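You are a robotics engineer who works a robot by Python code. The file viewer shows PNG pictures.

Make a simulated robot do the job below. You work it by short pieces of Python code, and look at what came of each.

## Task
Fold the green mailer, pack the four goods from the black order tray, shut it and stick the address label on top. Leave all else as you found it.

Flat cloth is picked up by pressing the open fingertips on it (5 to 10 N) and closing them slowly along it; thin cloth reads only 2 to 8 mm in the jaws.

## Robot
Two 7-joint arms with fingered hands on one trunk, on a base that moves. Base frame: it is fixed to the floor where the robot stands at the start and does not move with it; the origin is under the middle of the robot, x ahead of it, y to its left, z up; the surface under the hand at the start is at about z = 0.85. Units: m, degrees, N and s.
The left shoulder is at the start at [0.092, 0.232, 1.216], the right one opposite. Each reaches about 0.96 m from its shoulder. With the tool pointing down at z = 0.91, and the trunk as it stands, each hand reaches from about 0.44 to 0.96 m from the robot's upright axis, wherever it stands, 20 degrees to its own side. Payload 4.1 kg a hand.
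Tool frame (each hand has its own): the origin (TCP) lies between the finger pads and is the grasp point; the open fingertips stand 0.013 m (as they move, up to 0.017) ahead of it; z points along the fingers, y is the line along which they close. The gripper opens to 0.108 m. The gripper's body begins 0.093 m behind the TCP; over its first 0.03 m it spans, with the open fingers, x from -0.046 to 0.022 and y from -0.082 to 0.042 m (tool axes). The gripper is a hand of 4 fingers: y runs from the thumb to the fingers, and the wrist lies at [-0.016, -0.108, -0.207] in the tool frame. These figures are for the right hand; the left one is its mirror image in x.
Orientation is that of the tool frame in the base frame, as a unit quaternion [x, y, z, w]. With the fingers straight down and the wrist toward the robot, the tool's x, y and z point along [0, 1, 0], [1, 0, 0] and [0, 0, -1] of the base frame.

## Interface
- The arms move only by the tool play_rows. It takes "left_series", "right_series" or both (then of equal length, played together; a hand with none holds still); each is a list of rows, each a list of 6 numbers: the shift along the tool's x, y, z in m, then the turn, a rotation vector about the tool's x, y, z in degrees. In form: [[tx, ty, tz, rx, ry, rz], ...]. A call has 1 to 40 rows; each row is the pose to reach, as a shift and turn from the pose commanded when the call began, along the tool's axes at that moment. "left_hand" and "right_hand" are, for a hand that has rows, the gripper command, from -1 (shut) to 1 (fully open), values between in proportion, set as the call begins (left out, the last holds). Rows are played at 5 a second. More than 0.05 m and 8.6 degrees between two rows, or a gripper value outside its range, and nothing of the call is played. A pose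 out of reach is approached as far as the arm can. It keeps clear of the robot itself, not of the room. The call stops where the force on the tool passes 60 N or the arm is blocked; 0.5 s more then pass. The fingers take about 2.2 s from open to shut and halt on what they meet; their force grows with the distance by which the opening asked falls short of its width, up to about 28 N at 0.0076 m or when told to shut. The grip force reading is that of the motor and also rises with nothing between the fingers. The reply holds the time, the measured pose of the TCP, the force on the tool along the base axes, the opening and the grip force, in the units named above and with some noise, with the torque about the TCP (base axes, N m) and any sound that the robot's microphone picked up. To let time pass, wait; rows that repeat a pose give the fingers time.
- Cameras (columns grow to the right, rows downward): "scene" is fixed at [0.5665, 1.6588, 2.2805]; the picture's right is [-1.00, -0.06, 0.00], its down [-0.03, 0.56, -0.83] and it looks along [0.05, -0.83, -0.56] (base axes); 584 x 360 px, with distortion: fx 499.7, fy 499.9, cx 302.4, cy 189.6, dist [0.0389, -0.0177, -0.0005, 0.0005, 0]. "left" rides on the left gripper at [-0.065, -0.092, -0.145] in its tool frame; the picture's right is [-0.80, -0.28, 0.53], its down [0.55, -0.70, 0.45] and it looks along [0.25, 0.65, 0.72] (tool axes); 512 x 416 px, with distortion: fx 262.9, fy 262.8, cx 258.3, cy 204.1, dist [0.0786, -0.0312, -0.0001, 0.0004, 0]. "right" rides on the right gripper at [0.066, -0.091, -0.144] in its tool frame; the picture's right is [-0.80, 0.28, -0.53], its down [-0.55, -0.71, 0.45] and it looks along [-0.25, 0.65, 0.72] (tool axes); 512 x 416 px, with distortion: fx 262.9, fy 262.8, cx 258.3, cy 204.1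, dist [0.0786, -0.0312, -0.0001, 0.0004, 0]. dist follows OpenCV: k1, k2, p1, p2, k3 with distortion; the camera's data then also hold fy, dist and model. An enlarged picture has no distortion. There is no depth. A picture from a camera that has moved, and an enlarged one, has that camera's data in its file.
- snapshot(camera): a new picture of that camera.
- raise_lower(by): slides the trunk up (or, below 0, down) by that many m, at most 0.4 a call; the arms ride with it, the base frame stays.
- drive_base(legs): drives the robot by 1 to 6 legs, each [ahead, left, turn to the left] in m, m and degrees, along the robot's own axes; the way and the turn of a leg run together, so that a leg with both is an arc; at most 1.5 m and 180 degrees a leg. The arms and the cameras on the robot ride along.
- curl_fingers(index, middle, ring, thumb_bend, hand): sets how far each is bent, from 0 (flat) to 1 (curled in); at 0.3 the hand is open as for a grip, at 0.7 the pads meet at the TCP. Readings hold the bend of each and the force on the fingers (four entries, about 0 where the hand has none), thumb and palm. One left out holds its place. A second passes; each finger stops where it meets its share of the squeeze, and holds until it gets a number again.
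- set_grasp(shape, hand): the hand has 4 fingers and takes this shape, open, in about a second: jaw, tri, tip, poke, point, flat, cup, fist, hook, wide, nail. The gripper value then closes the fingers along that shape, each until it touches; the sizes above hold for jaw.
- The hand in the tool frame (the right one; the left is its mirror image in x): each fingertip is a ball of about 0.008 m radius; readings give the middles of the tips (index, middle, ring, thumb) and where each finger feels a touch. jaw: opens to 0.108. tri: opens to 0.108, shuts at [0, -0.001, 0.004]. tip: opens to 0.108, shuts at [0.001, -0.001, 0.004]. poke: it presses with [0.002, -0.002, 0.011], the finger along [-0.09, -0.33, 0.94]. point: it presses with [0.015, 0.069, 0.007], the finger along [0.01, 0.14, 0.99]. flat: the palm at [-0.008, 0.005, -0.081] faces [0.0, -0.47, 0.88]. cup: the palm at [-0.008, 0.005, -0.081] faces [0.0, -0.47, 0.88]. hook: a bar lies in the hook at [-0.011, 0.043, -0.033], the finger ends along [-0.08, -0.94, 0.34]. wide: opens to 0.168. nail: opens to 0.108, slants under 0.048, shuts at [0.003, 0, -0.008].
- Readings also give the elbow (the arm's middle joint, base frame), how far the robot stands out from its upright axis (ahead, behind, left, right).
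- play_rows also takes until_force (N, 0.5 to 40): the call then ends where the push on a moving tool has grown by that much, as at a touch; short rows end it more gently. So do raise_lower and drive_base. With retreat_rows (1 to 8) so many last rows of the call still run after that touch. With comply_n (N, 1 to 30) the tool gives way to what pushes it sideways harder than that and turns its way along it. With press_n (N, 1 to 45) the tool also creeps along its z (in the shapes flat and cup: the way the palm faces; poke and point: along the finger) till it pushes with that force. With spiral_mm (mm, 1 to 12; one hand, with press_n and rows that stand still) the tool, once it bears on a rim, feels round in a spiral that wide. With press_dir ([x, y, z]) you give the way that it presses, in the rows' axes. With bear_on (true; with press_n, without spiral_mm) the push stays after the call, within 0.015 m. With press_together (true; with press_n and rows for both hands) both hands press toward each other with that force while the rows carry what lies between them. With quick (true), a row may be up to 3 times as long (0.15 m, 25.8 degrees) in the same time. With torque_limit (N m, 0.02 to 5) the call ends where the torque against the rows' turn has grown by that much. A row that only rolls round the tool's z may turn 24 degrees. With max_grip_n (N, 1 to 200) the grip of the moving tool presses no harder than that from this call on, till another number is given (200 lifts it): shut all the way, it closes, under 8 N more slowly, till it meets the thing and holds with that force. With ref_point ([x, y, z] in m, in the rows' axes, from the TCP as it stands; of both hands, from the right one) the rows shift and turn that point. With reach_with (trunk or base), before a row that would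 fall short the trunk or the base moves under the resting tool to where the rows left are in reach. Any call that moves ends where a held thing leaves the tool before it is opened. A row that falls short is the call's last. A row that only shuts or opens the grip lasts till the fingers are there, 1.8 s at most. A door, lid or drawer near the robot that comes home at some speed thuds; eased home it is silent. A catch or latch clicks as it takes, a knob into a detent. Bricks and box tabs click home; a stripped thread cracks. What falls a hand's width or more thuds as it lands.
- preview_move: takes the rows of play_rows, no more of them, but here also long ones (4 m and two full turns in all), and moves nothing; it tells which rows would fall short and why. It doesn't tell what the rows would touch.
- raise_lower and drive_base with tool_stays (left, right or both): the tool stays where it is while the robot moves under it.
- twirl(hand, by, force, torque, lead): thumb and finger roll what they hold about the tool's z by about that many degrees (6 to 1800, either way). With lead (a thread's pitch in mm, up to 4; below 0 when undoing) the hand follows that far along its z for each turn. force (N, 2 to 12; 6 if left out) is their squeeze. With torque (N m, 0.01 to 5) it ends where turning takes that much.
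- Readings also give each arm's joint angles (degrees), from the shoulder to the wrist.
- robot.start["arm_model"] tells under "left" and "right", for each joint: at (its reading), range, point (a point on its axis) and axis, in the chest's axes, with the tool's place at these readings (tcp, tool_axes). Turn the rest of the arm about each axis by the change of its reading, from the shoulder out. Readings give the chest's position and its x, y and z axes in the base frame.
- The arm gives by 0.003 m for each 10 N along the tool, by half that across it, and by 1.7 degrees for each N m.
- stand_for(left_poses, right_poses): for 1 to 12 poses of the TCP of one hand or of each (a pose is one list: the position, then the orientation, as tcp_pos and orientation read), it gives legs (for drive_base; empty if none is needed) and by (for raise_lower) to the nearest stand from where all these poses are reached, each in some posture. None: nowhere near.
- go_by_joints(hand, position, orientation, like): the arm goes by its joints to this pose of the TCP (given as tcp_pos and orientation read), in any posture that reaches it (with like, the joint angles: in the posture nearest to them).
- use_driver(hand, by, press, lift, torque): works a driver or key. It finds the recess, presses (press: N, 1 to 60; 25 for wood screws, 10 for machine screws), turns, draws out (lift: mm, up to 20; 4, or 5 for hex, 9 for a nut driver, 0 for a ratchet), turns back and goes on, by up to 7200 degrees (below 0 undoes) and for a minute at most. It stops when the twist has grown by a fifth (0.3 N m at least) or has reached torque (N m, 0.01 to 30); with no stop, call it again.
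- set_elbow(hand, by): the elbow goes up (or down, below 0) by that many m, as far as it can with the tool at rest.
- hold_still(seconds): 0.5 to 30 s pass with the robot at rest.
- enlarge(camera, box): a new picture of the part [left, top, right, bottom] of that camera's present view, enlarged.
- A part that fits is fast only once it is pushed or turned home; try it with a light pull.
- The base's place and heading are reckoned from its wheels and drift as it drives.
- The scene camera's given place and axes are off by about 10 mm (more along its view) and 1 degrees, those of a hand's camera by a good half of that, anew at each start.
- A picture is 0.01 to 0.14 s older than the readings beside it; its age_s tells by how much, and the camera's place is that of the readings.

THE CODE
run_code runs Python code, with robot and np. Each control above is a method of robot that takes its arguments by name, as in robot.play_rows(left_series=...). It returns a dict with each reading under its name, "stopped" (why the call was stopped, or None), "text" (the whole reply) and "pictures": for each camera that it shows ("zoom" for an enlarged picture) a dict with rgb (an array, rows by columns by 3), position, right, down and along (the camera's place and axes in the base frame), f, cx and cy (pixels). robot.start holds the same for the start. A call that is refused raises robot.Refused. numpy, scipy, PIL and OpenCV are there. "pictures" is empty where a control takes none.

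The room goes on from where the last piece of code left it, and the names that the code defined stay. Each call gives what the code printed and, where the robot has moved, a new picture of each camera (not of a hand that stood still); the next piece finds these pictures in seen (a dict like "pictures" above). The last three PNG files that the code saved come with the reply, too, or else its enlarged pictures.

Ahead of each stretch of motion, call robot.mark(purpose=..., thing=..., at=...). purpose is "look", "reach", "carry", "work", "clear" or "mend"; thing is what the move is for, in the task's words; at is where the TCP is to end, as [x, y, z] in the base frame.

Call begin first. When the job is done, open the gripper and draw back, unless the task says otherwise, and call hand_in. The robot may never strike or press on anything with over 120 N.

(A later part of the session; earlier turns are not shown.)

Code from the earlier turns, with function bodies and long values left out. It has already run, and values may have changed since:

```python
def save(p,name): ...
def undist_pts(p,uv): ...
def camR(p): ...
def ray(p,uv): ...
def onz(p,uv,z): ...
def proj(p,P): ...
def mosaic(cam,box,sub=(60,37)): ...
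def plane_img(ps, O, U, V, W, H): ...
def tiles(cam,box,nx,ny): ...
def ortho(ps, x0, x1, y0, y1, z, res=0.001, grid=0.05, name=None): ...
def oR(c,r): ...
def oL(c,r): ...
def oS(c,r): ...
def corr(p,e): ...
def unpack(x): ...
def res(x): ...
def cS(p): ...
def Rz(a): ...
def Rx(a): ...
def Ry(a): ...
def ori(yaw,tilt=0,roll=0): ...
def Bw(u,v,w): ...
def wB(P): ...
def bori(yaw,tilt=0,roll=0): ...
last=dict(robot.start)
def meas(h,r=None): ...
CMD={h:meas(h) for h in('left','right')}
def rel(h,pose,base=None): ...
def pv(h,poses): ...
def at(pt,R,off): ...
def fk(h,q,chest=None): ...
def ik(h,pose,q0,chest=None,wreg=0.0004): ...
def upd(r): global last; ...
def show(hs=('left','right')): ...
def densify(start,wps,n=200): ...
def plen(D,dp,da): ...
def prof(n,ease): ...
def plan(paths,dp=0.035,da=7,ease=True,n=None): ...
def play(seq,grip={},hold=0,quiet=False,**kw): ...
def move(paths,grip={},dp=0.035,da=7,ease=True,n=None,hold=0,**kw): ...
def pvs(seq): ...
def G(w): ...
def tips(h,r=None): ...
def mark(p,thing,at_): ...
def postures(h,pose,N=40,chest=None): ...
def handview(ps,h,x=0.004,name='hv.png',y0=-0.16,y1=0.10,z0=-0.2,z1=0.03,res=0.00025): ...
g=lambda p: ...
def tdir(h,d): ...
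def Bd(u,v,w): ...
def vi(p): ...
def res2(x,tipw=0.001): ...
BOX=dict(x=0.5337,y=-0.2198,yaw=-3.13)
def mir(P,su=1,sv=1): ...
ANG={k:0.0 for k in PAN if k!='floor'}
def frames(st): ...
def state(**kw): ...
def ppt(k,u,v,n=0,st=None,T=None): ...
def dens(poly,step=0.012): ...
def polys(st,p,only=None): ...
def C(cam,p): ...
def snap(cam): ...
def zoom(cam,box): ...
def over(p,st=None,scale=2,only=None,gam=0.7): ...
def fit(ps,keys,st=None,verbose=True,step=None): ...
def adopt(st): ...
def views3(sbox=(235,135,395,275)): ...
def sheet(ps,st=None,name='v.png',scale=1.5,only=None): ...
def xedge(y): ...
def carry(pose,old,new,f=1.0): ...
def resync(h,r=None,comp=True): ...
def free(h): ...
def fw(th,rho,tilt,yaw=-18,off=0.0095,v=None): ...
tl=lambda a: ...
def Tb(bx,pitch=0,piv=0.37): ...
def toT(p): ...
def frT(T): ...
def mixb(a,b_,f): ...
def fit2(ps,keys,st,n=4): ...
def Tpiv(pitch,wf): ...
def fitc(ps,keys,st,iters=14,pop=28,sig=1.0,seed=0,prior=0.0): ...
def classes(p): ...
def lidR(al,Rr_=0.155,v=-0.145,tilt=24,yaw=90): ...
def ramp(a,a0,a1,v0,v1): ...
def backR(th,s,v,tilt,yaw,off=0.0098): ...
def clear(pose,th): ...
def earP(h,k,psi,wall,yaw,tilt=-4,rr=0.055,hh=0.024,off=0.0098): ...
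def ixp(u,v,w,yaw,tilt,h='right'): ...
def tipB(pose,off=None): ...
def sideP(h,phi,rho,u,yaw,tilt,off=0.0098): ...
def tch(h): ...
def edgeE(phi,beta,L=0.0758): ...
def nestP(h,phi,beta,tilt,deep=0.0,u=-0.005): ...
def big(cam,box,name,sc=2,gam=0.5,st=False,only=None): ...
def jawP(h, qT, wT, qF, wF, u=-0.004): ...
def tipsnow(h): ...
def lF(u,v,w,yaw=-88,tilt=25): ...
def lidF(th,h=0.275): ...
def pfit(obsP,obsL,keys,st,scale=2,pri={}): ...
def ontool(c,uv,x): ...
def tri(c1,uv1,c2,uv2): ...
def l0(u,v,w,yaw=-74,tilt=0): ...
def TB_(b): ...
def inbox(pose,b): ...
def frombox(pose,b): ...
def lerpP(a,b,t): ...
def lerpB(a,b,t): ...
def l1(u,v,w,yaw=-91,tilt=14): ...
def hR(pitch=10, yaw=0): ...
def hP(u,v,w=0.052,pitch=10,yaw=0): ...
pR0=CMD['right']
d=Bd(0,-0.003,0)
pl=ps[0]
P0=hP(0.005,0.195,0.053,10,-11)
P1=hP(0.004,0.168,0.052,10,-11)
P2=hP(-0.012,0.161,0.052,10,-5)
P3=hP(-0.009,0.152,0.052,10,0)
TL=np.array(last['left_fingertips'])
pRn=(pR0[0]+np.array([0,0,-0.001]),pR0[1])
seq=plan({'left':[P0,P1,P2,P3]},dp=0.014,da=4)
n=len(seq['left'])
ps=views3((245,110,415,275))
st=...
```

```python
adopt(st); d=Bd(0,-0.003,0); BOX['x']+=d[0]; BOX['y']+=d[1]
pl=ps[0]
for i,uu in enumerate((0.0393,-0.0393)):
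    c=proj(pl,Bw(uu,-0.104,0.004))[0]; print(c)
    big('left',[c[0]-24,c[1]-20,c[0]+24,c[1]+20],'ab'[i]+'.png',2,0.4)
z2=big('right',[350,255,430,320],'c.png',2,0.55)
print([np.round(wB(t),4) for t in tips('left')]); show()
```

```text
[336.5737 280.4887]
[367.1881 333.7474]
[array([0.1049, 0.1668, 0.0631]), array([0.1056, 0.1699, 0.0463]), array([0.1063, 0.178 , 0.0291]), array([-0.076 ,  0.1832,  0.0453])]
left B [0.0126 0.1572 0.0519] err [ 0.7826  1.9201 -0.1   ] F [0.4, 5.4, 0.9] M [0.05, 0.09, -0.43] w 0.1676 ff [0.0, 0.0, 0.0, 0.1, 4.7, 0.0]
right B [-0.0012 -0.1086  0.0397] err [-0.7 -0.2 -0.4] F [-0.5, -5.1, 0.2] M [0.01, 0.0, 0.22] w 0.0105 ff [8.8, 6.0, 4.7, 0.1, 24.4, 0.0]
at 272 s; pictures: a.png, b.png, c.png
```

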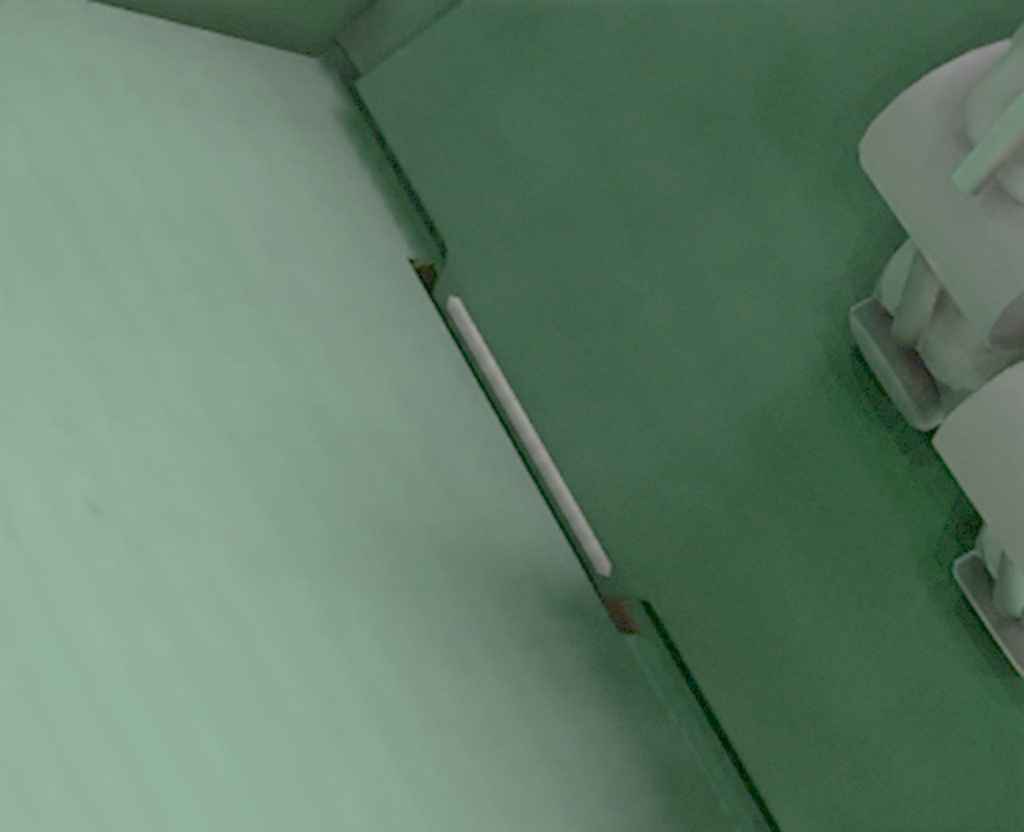

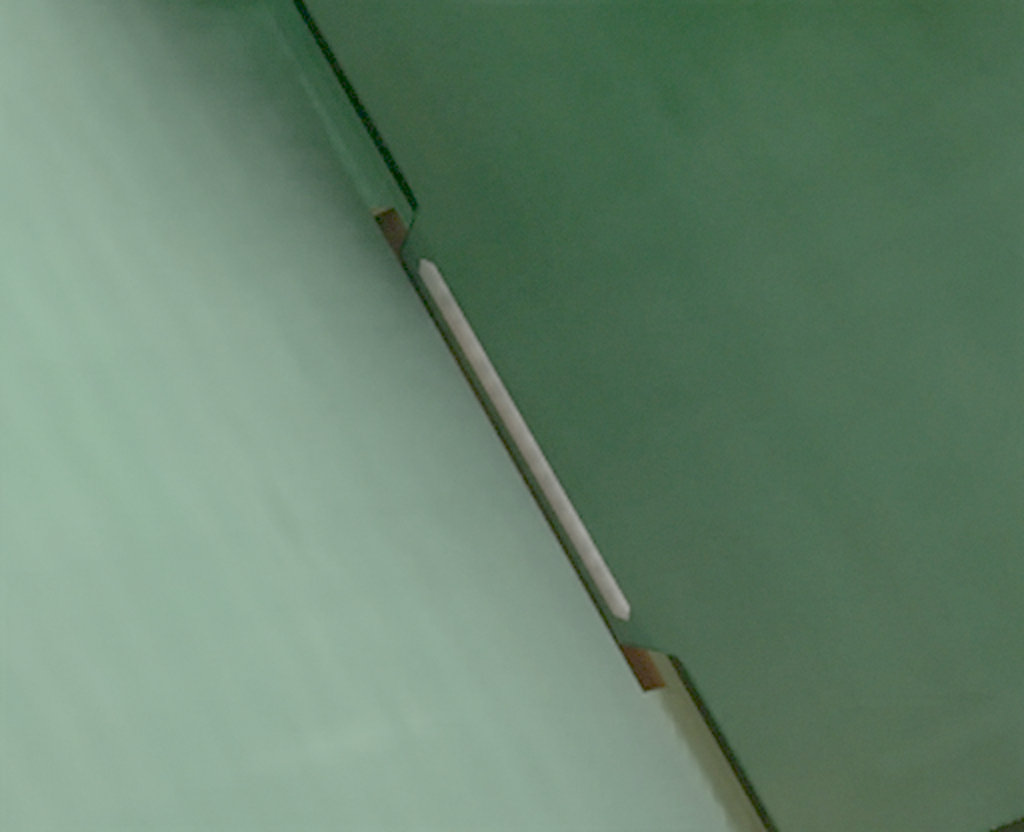

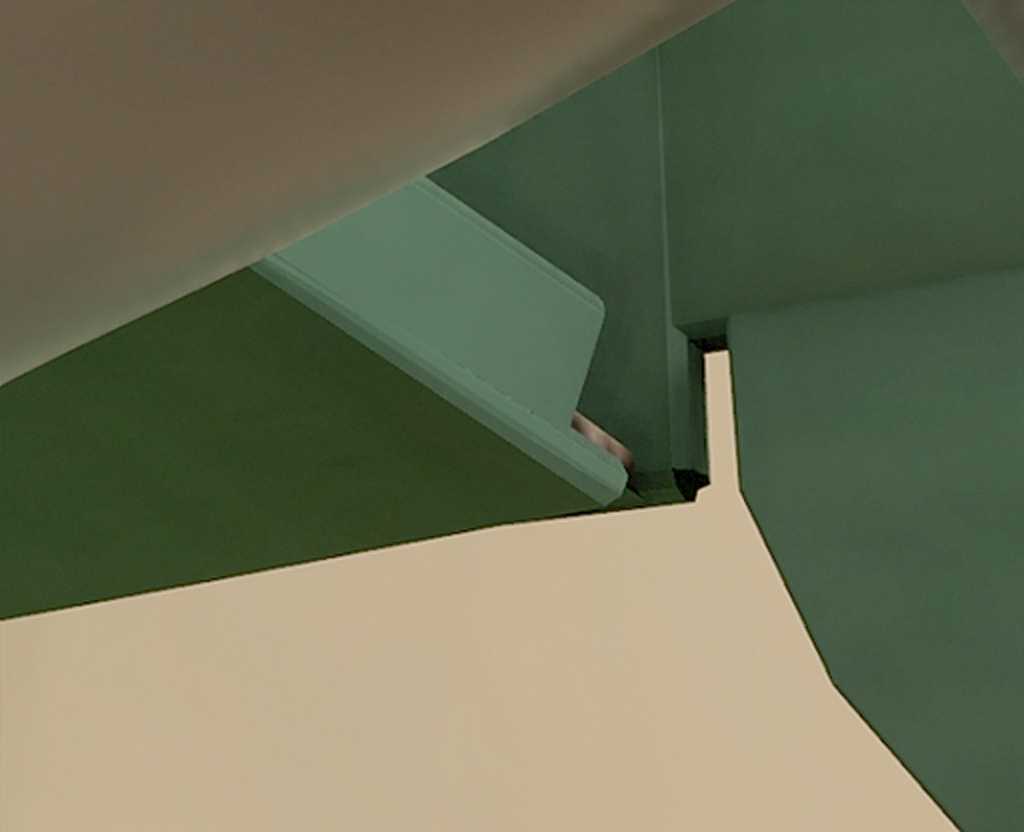

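```python
def GW(o): return 2*o/0.168-1
Ls=[hP(0.010,0.164,0.052,10,-3.5),hP(0.006,0.169,0.052,10,-2.5),hP(0.003,0.167,0.052,10,-1.5),hP(0.001,0.163,0.052,10,-0.5),hP(0,0.159,0.052),hP(0,0.156,0.052),hP(0,0.154,0.052),hP(0,0.153,0.052)]
mark('work','left ears of the green mailer',Ls[-1][0])
r=play({'left':Ls,'right':[CMD['right']]*len(Ls)},grip={'left':GW(0.066),'right':G(0.0125)},hold=2)
print([np.round(wB(t),4) for t in tips('left')],tch('left'),last['left_fingertips'])
ps=views3((245,110,415,275))
st=fitc(ps,['x','y','yaw','front','back','lid','feL','beL'],state(feL=55,beL=55,front=86,back=85),prior=0.0,sig=1.5)
sheet(ps[:2],st,'v.png',1.8)
z2=big('right',[350,245,430,310],'b.png',2,0.55)
z3=big('right',[160,115,260,195],'c.png',2,0.55)
```

```text
t 274.9 stopped: None
left B [0.0007 0.1543 0.052 ] err [ 0.8723  1.2314 -0.    ] F [0.4, 1.6, 0.4] M [-0.01, 0.0, 0.07] w 0.109 ff [2.0, 0.0, 0.0, 0.0, 1.2, 0.0]
right B [-0.0016 -0.1092  0.0401] err [-1.2 -0.8  0. ] F [-0.5, -1.3, -0.3] M [0.0, 0.03, -0.02] w 0.0127 ff [0.1, 0.0, 0.1, 0.1, 1.8, 0.0]
["left joints allow a turn about the tool's z of: [360.0, -130.0]", "right joints allow a turn about the tool's z of: [30.0, -350.0]"]
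[array([0.0572, 0.1476, 0.0582]), array([0.0559, 0.1517, 0.0415]), array([0.0584, 0.1595, 0.0246]), array([-0.0564,  0.1555,  0.0452])] [[-0.0091, 0.0497, 0.0083], None, None, [0.005, -0.0523, 0.0046]] [[-0.0074, 0.0565, 0.0054], [0.0098, 0.0552, 0.0047], [0.0279, 0.0577, 0.0003], [0.0069, -0.0571, 0.0001]]
{'x': 0.4157, 'y': -0.2013, 'yaw': -4.5, 'front': 84.1, 'back': 92.5, 'lid': -0.7, 'feL': 63.3, 'beL': 59.0} -95732
at 276 s; pictures: scene, left, v.png, b.png, c.png
```

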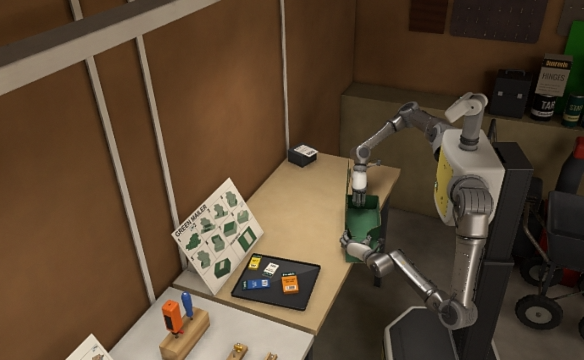

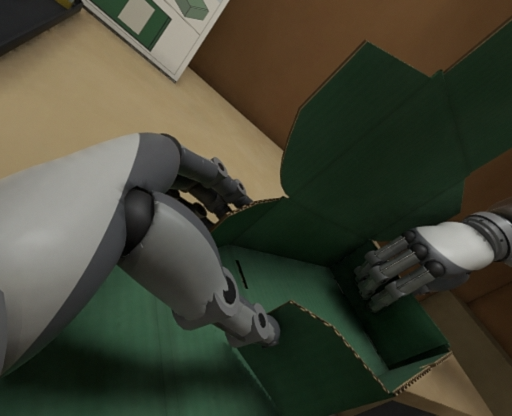

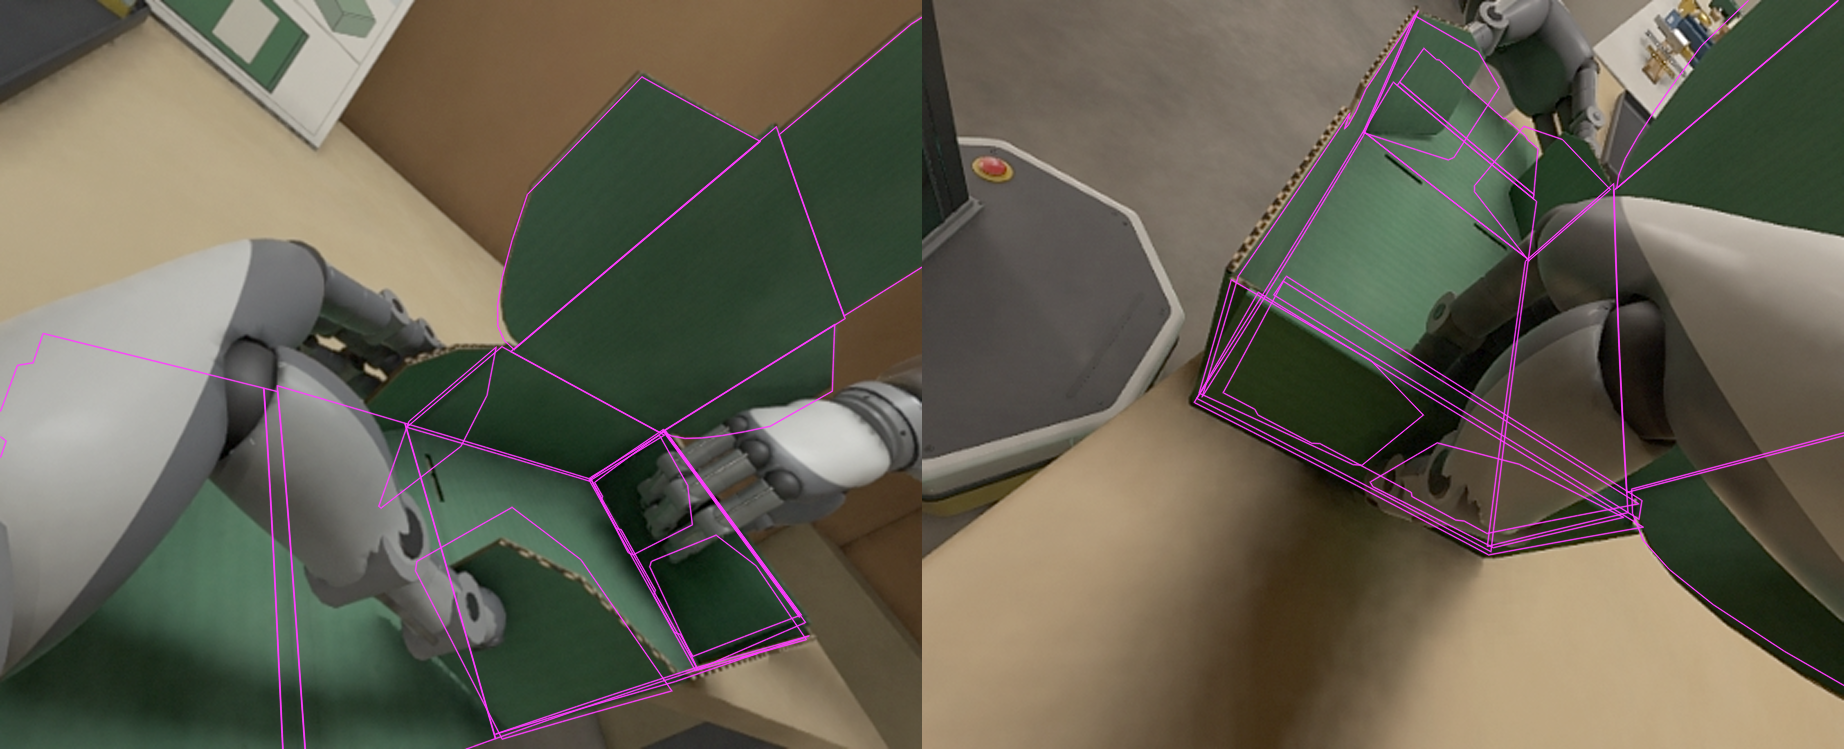

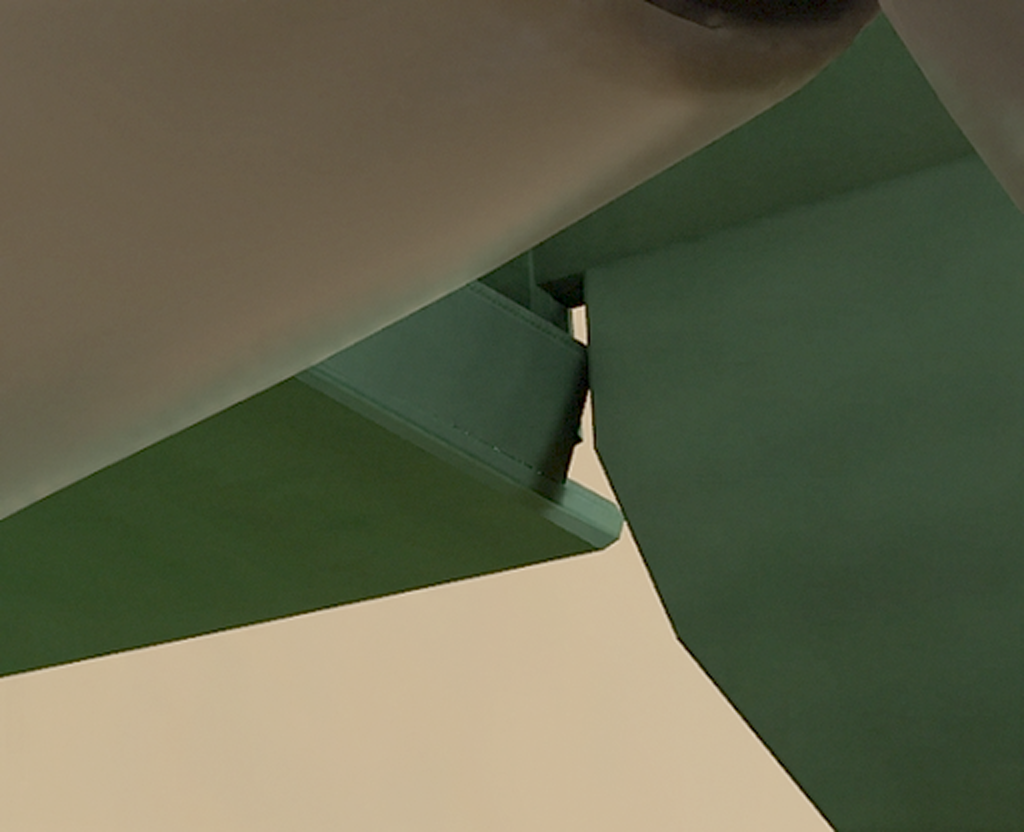

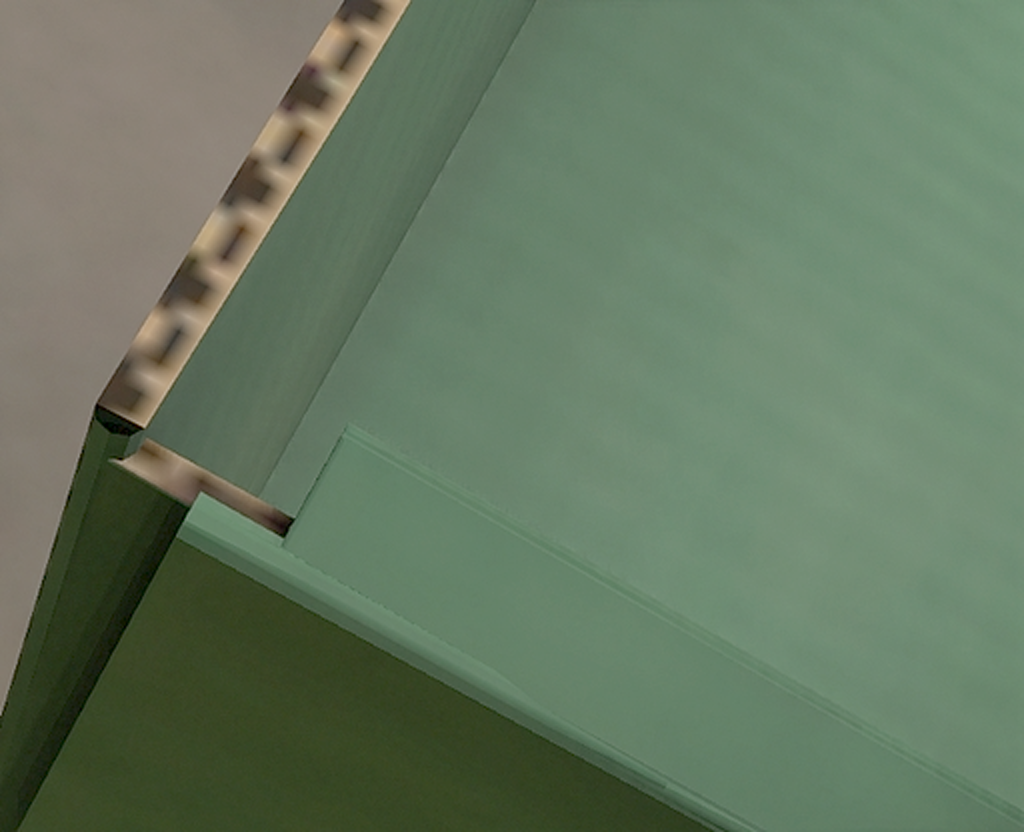

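```python
print(r['text'][-700:])
adopt(st); d=Bd(0,-0.003,0); BOX['x']+=d[0]; BOX['y']+=d[1]
print([np.round(wB(t),4) for t in tipsnow('left')],[np.round(wB(t),4) for t in tipsnow('right')])
pl=snap('left')
for i,uu in enumerate((0.0393,-0.0393)):
    c=proj(pl,Bw(uu,-0.104,0.004))[0]; print(c)
    big('left',[c[0]-24,c[1]-20,c[0]+24,c[1]+20],'ab'[i]+'.png',2,0.4)
```

```text
forces: [0.1, 0.0, 0.1, 0.1, 1.8, 0.0]
right_fingertips: [[0.0084, 0.013, 0.0049], [-0.0096, 0.0142, 0.0055], [-0.0272, 0.0149, 0.0], [-0.0001, -0.0147, 0.0031]]
right_touch: [-, -, -, [-0.0001, -0.0079, 0.0033]]
right_joint angles: [18.7, 80.5, -46.0, 110.2, -74.0, 48.2, 113.0]
right_elbow: [0.1597, -0.6081, 1.2069]
left joints allow a turn about the tool's z of: [360.0, -130.0]
right joints allow a turn about the tool's z of: [30.0, -350.0]
trunk travel left (down, up): [-0.782, 0.158]
robot x, y, heading: [-0.0019, -0.0008, -0.2]
stands out: [0.521, 0.289, 0.485, 0.681]
chest position: [0.0027, -0.0009, 1.2736]
chest axes: [[1.0, 0.0, -0.0023], [0.0, 1.0, 0.0012], [0.0023, -0.0012, 1.0]]
[array([0.0524, 0.1458, 0.0595]), array([0.052 , 0.1498, 0.0415]), array([0.0503, 0.1587, 0.0235]), array([-0.0426,  0.1544,  0.0445])] [array([-0.0112, -0.0929,  0.0365]), array([ 0.0069, -0.0935,  0.0345]), array([ 0.0239, -0.0932,  0.0395]), array([-0.005 , -0.1205,  0.0385])]
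[338.0489 285.003 ]
[368.6699 339.8379]
at 276 s; pictures: scene, a.png, b.png
```

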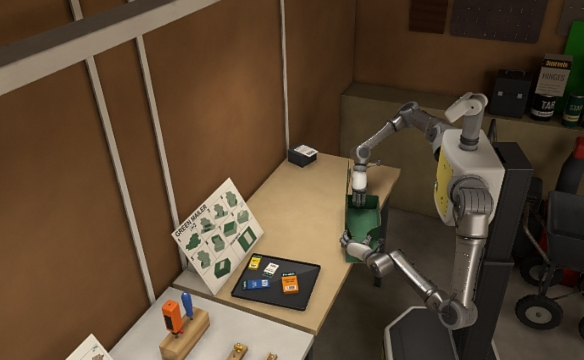

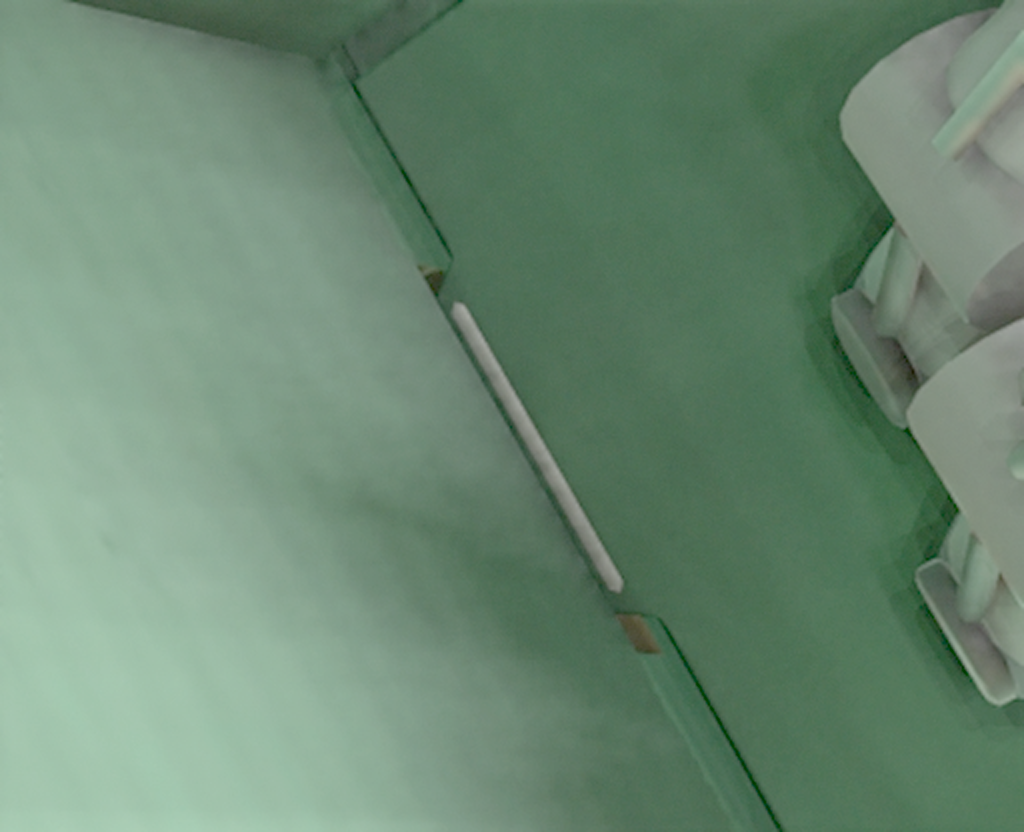

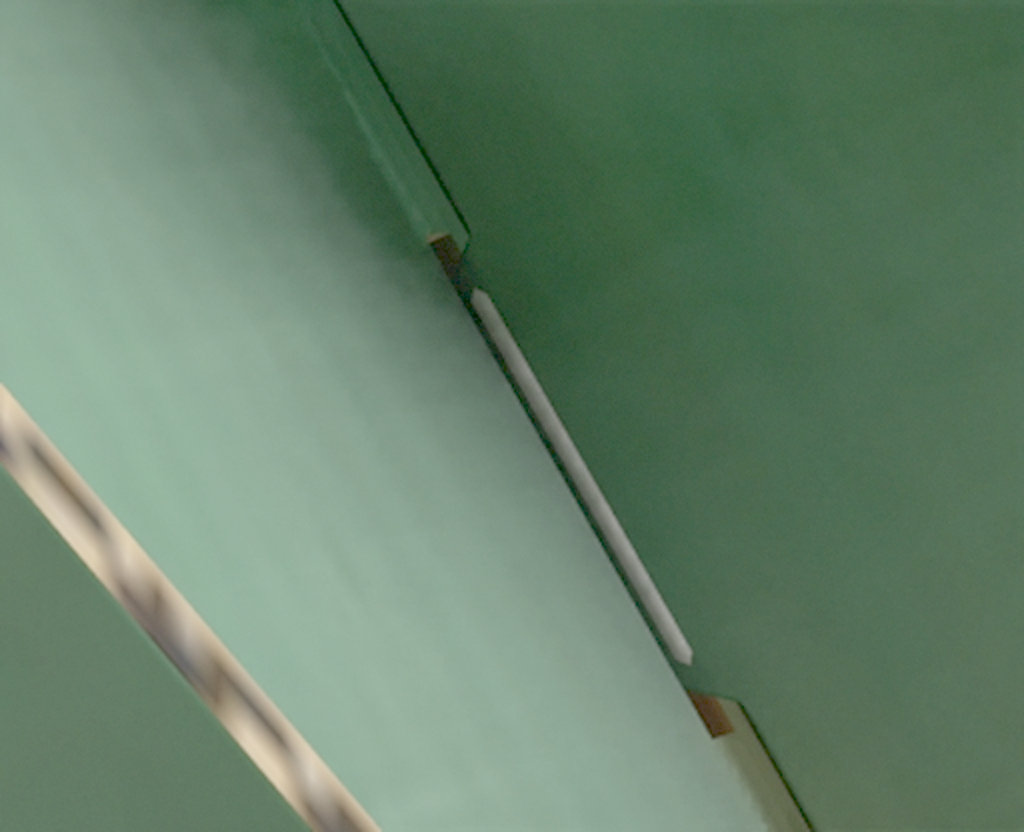

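```python
resync('left',comp=False)
La=hP(0.001,0.128,0.051,10,0)
mark('work','left ears of the green mailer',La[0])
r=move({'left':[La]},n=4)
if not r['stopped']:
    Lb=hP(0.002,0.123,0.051,10,0)
    r=move({'left':[Lb]},grip={'left':GW(0.034)},n=4,hold=4)
print([np.round(wB(t),4) for t in tips('left')],tch('left'),last['left_fingertips']); show(['right'])
ps=views3((245,110,415,275))
st=fitc(ps,['x','y','yaw','front','back','lid','feL','beL'],state(feL=90,beL=90,front=87,back=92),prior=0.0,sig=1.5)
sheet(ps[:2],st,'v.png',1.8)
z3=big('right',[160,115,260,195],'c.png',2,0.55)
```

```text
t 277.7 stopped: stopped in row 4 (left hand): the held thing left the tool; the commanded pose is now the measured one
left B [0.001  0.1271 0.0503] err [0. 0. 0.] F [-0.3, -0.2, 0.3] M [0.0, 0.02, -0.01] w 0.0646 ff [0.0, 0.0, 0.1, 0.0, 0.0, 0.0]
["left joints allow a turn about the tool's z of: [360.0, -130.0]", 'stopped in row 4 (left hand): the held thing left the tool; the commanded pose is now the measured one']
[array([0.0404, 0.1213, 0.0578]), array([0.0424, 0.1254, 0.04  ]), array([0.0423, 0.1328, 0.0233]), array([-0.0396,  0.1254,  0.0466])] None [[-0.0085, 0.0394, 0.0045], [0.0097, 0.0415, 0.0035], [0.0275, 0.0414, -0.0009], [0.0035, -0.0406, 0.0023]]
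right B [-0.0038 -0.1075  0.0401] err [-1.2 -0.4  0. ] F [-0.1, 0.6, -1.2] M [0.02, -0.01, 0.1] w 0.0133 ff [0.0, 0.0, 1.4, 0.0, 1.3, 0.0]
{'x': 0.3926, 'y': -0.1875, 'yaw': 6.3, 'front': 84.0, 'back': 111.0, 'lid': -26.5, 'feL': 100.0, 'beL': 93.3} -96664
at 278 s; pictures: scene, left, v.png, c.png
```

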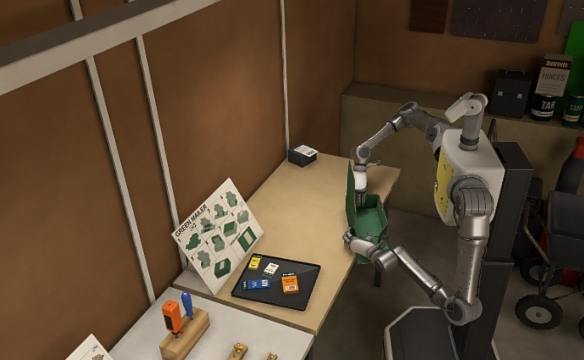

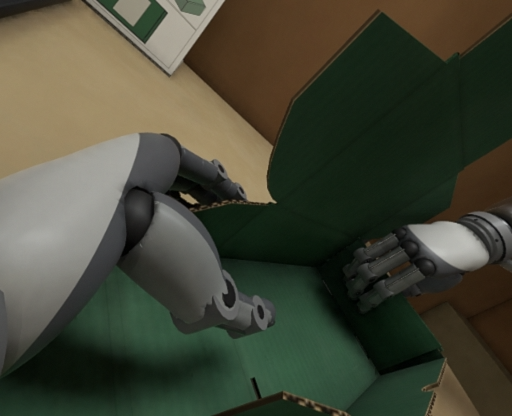

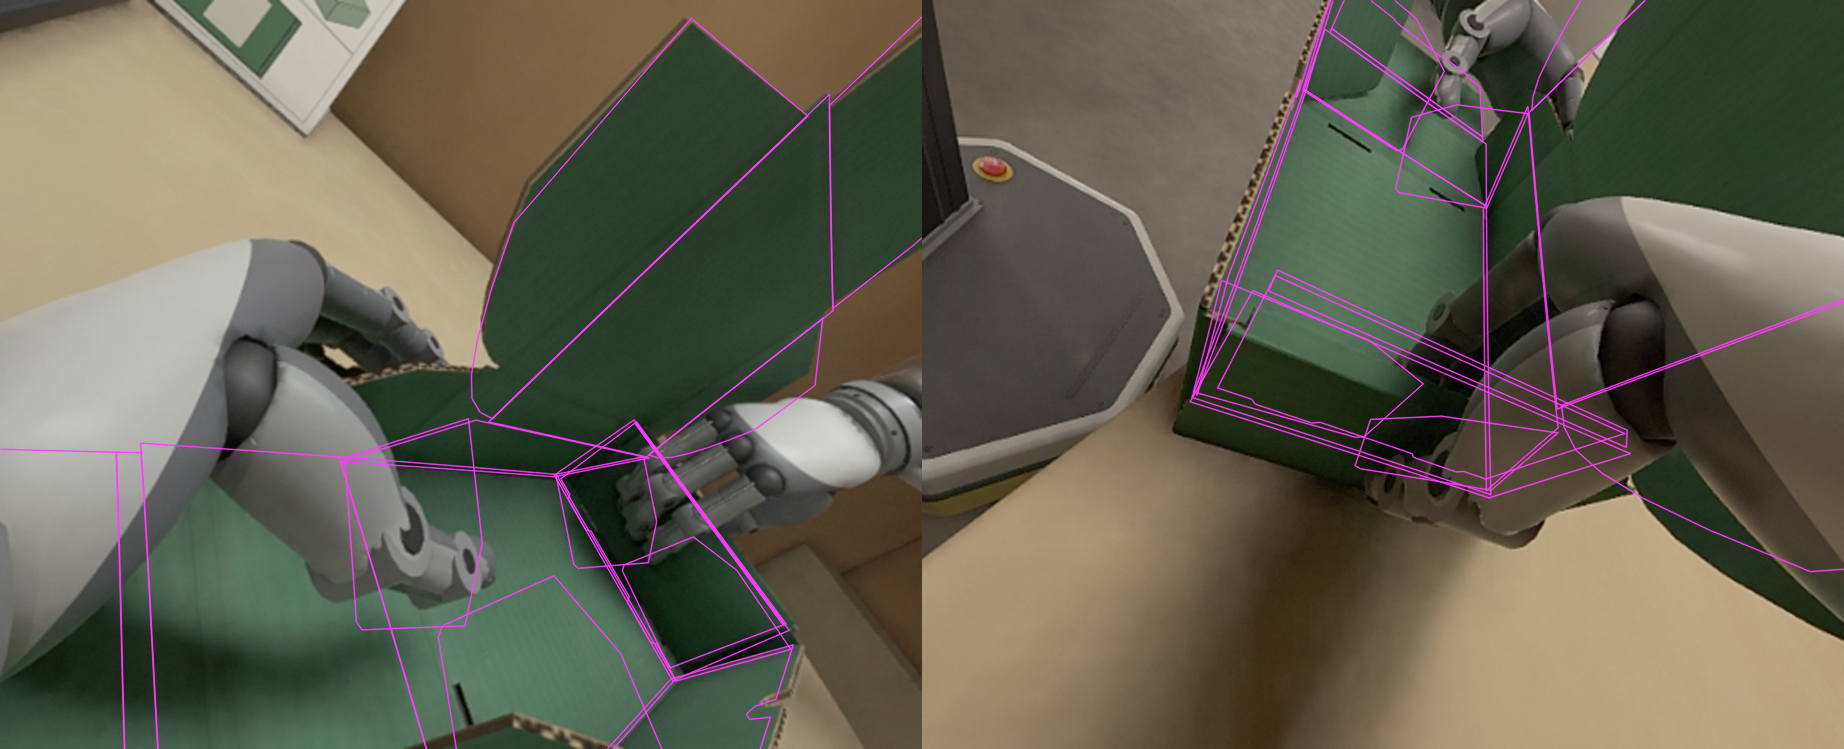

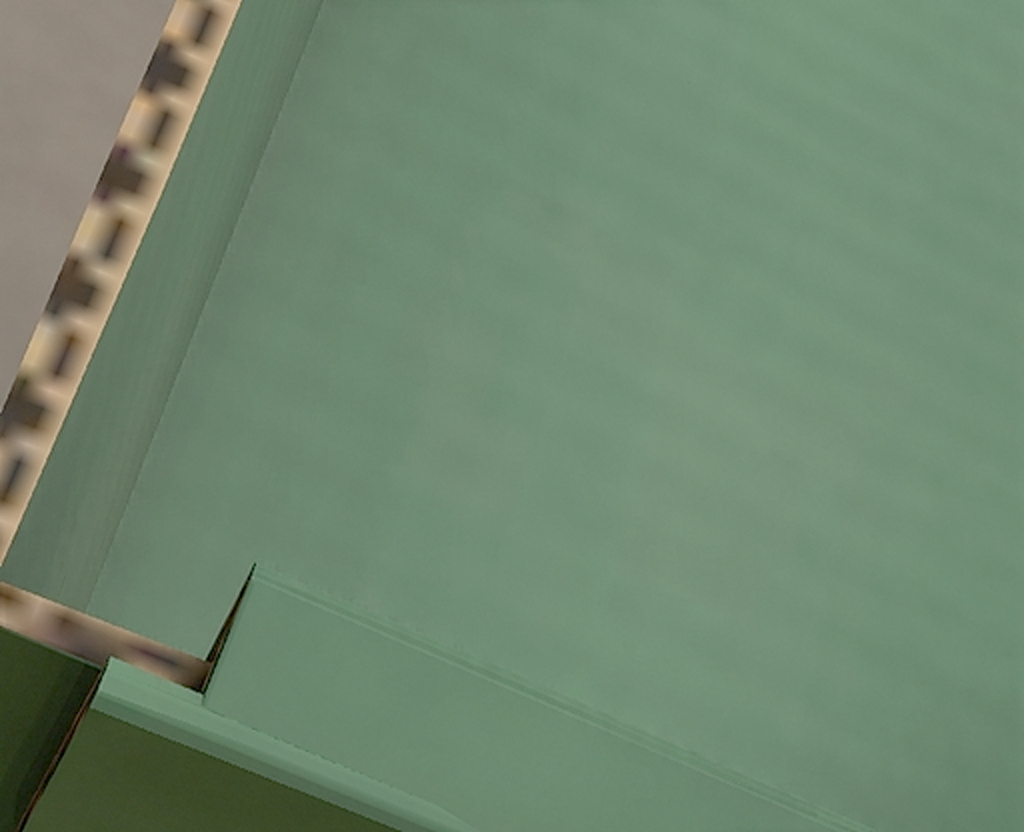

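```python
st=state(x=0.392,y=-0.196,yaw=6.5,feL=25,beL=30,front=83.5,back=85,lid=1)
st=fitc(ps,['x','y','yaw','front','back','lid','feL','beL'],st,prior=0.0,sig=1.5)
st=fitc(ps,['x','y','yaw','front','back','lid','feL','beL','pitch','roll','dz'],st,prior=3.0,sig=0.7)
sheet(ps,st,'v.png',1.5)
```

```text
{'x': 0.3903, 'y': -0.2014, 'yaw': 6.0, 'front': 86.7, 'back': 89.6, 'lid': 2.0, 'feL': 27.8, 'beL': 34.6} -98634
{'x': 0.3899, 'y': -0.2022, 'yaw': 5.8, 'front': 86.6, 'back': 90.0, 'lid': 1.9, 'feL': 30.6, 'beL': 34.7, 'pitch': 0.5, 'roll': -0.2, 'dz': 0.0016} -98915
at 278 s; pictures: v.png
```

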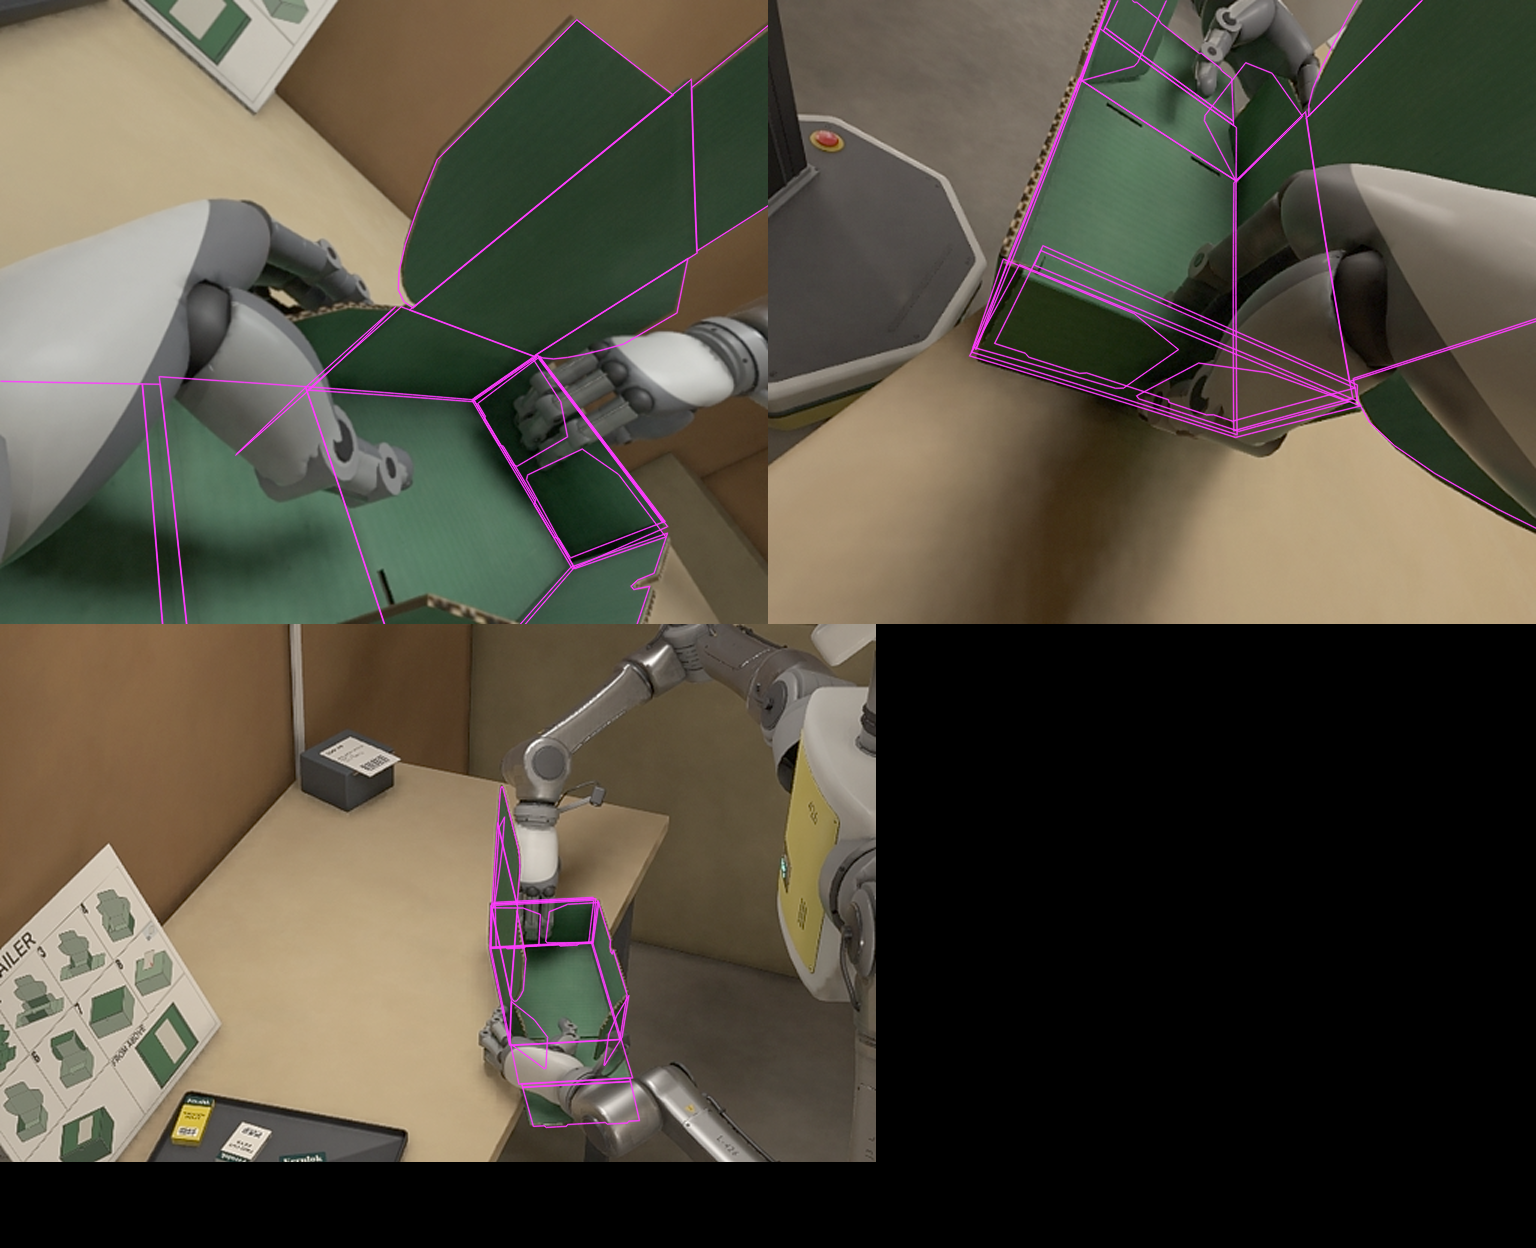

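```python
z3=big('right',[120,140,220,220],'a.png',2,0.55)
adopt(st)
print([np.round(wB(t),4) for t in tips('left')],[np.round(wB(t),4) for t in tips('right')])
keepB=dict(BOX); BOX.update(x=0.421,y=-0.2025,yaw=-8.5)
Lw=[hP(0.012,0.145,0.052,10,3),hP(0.012,0.19,0.053,10,0),hP(0.004,0.215,0.053,10,0)]
print([np.round(wB(t),4) for t in tips('left')])
mark('mend','green mailer, turned back square',Lw[-1][0])
seq=plan({'left':Lw},dp=0.014)
seq['left']=[CMD['left']]+seq['left']; seq['right']=[CMD['right']]*len(seq['left'])
r=play(seq,grip={'left':GW(0.10),'right':-1},hold=1)
ps=views3((245,110,415,275))
st=fitc(ps,['x','y','yaw','front','back','lid','feL','beL'],state(x=0.415,yaw=-6,feL=28,beL=15),prior=0.0,sig=2.0)
sheet(ps[:2],st,'v.png',1.8)
```

```text
[array([0.0864, 0.1076, 0.0578]), array([0.0892, 0.1113, 0.04  ]), array([0.0903, 0.1186, 0.0233]), array([0.0084, 0.1258, 0.0466])] [array([-0.0029, -0.0953,  0.0347]), array([ 0.0149, -0.0983,  0.034 ]), array([ 0.0323, -0.1015,  0.0393]), array([-0.001 , -0.1241,  0.0376])]
[array([0.0265, 0.1213, 0.0578]), array([0.0283, 0.1255, 0.04  ]), array([0.0276, 0.1329, 0.0233]), array([-0.0536,  0.1197,  0.0466])]
t 282.1 stopped: None
left B [0.0028 0.2157 0.0533] err [-1.1351  0.8528  0.3   ] F [0.5, -0.6, 0.2] M [-0.01, -0.01, -0.01] w 0.0999 ff [0.0, 0.1, 0.0, 0.1, 0.0, 0.0]
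right B [-0.0021 -0.1084  0.0405] err [-1.6  1.3  0.4] F [-0.4, 0.2, -0.5] M [0.04, 0.0, 0.05] w 0.005 ff [14.8, 7.1, 2.1, 0.0, 23.9, 0.1]
["left joints allow a turn about the tool's z of: [360.0, -190.0]", "right joints allow a turn about the tool's z of: [30.0, -340.0]"]
{'x': 0.4116, 'y': -0.2003, 'yaw': -3.2, 'front': 83.2, 'back': 91.4, 'lid': -0.8, 'feL': 32.7, 'beL': 11.5} -78191
at 282 s; pictures: scene, right, left, a.png, v.png
```

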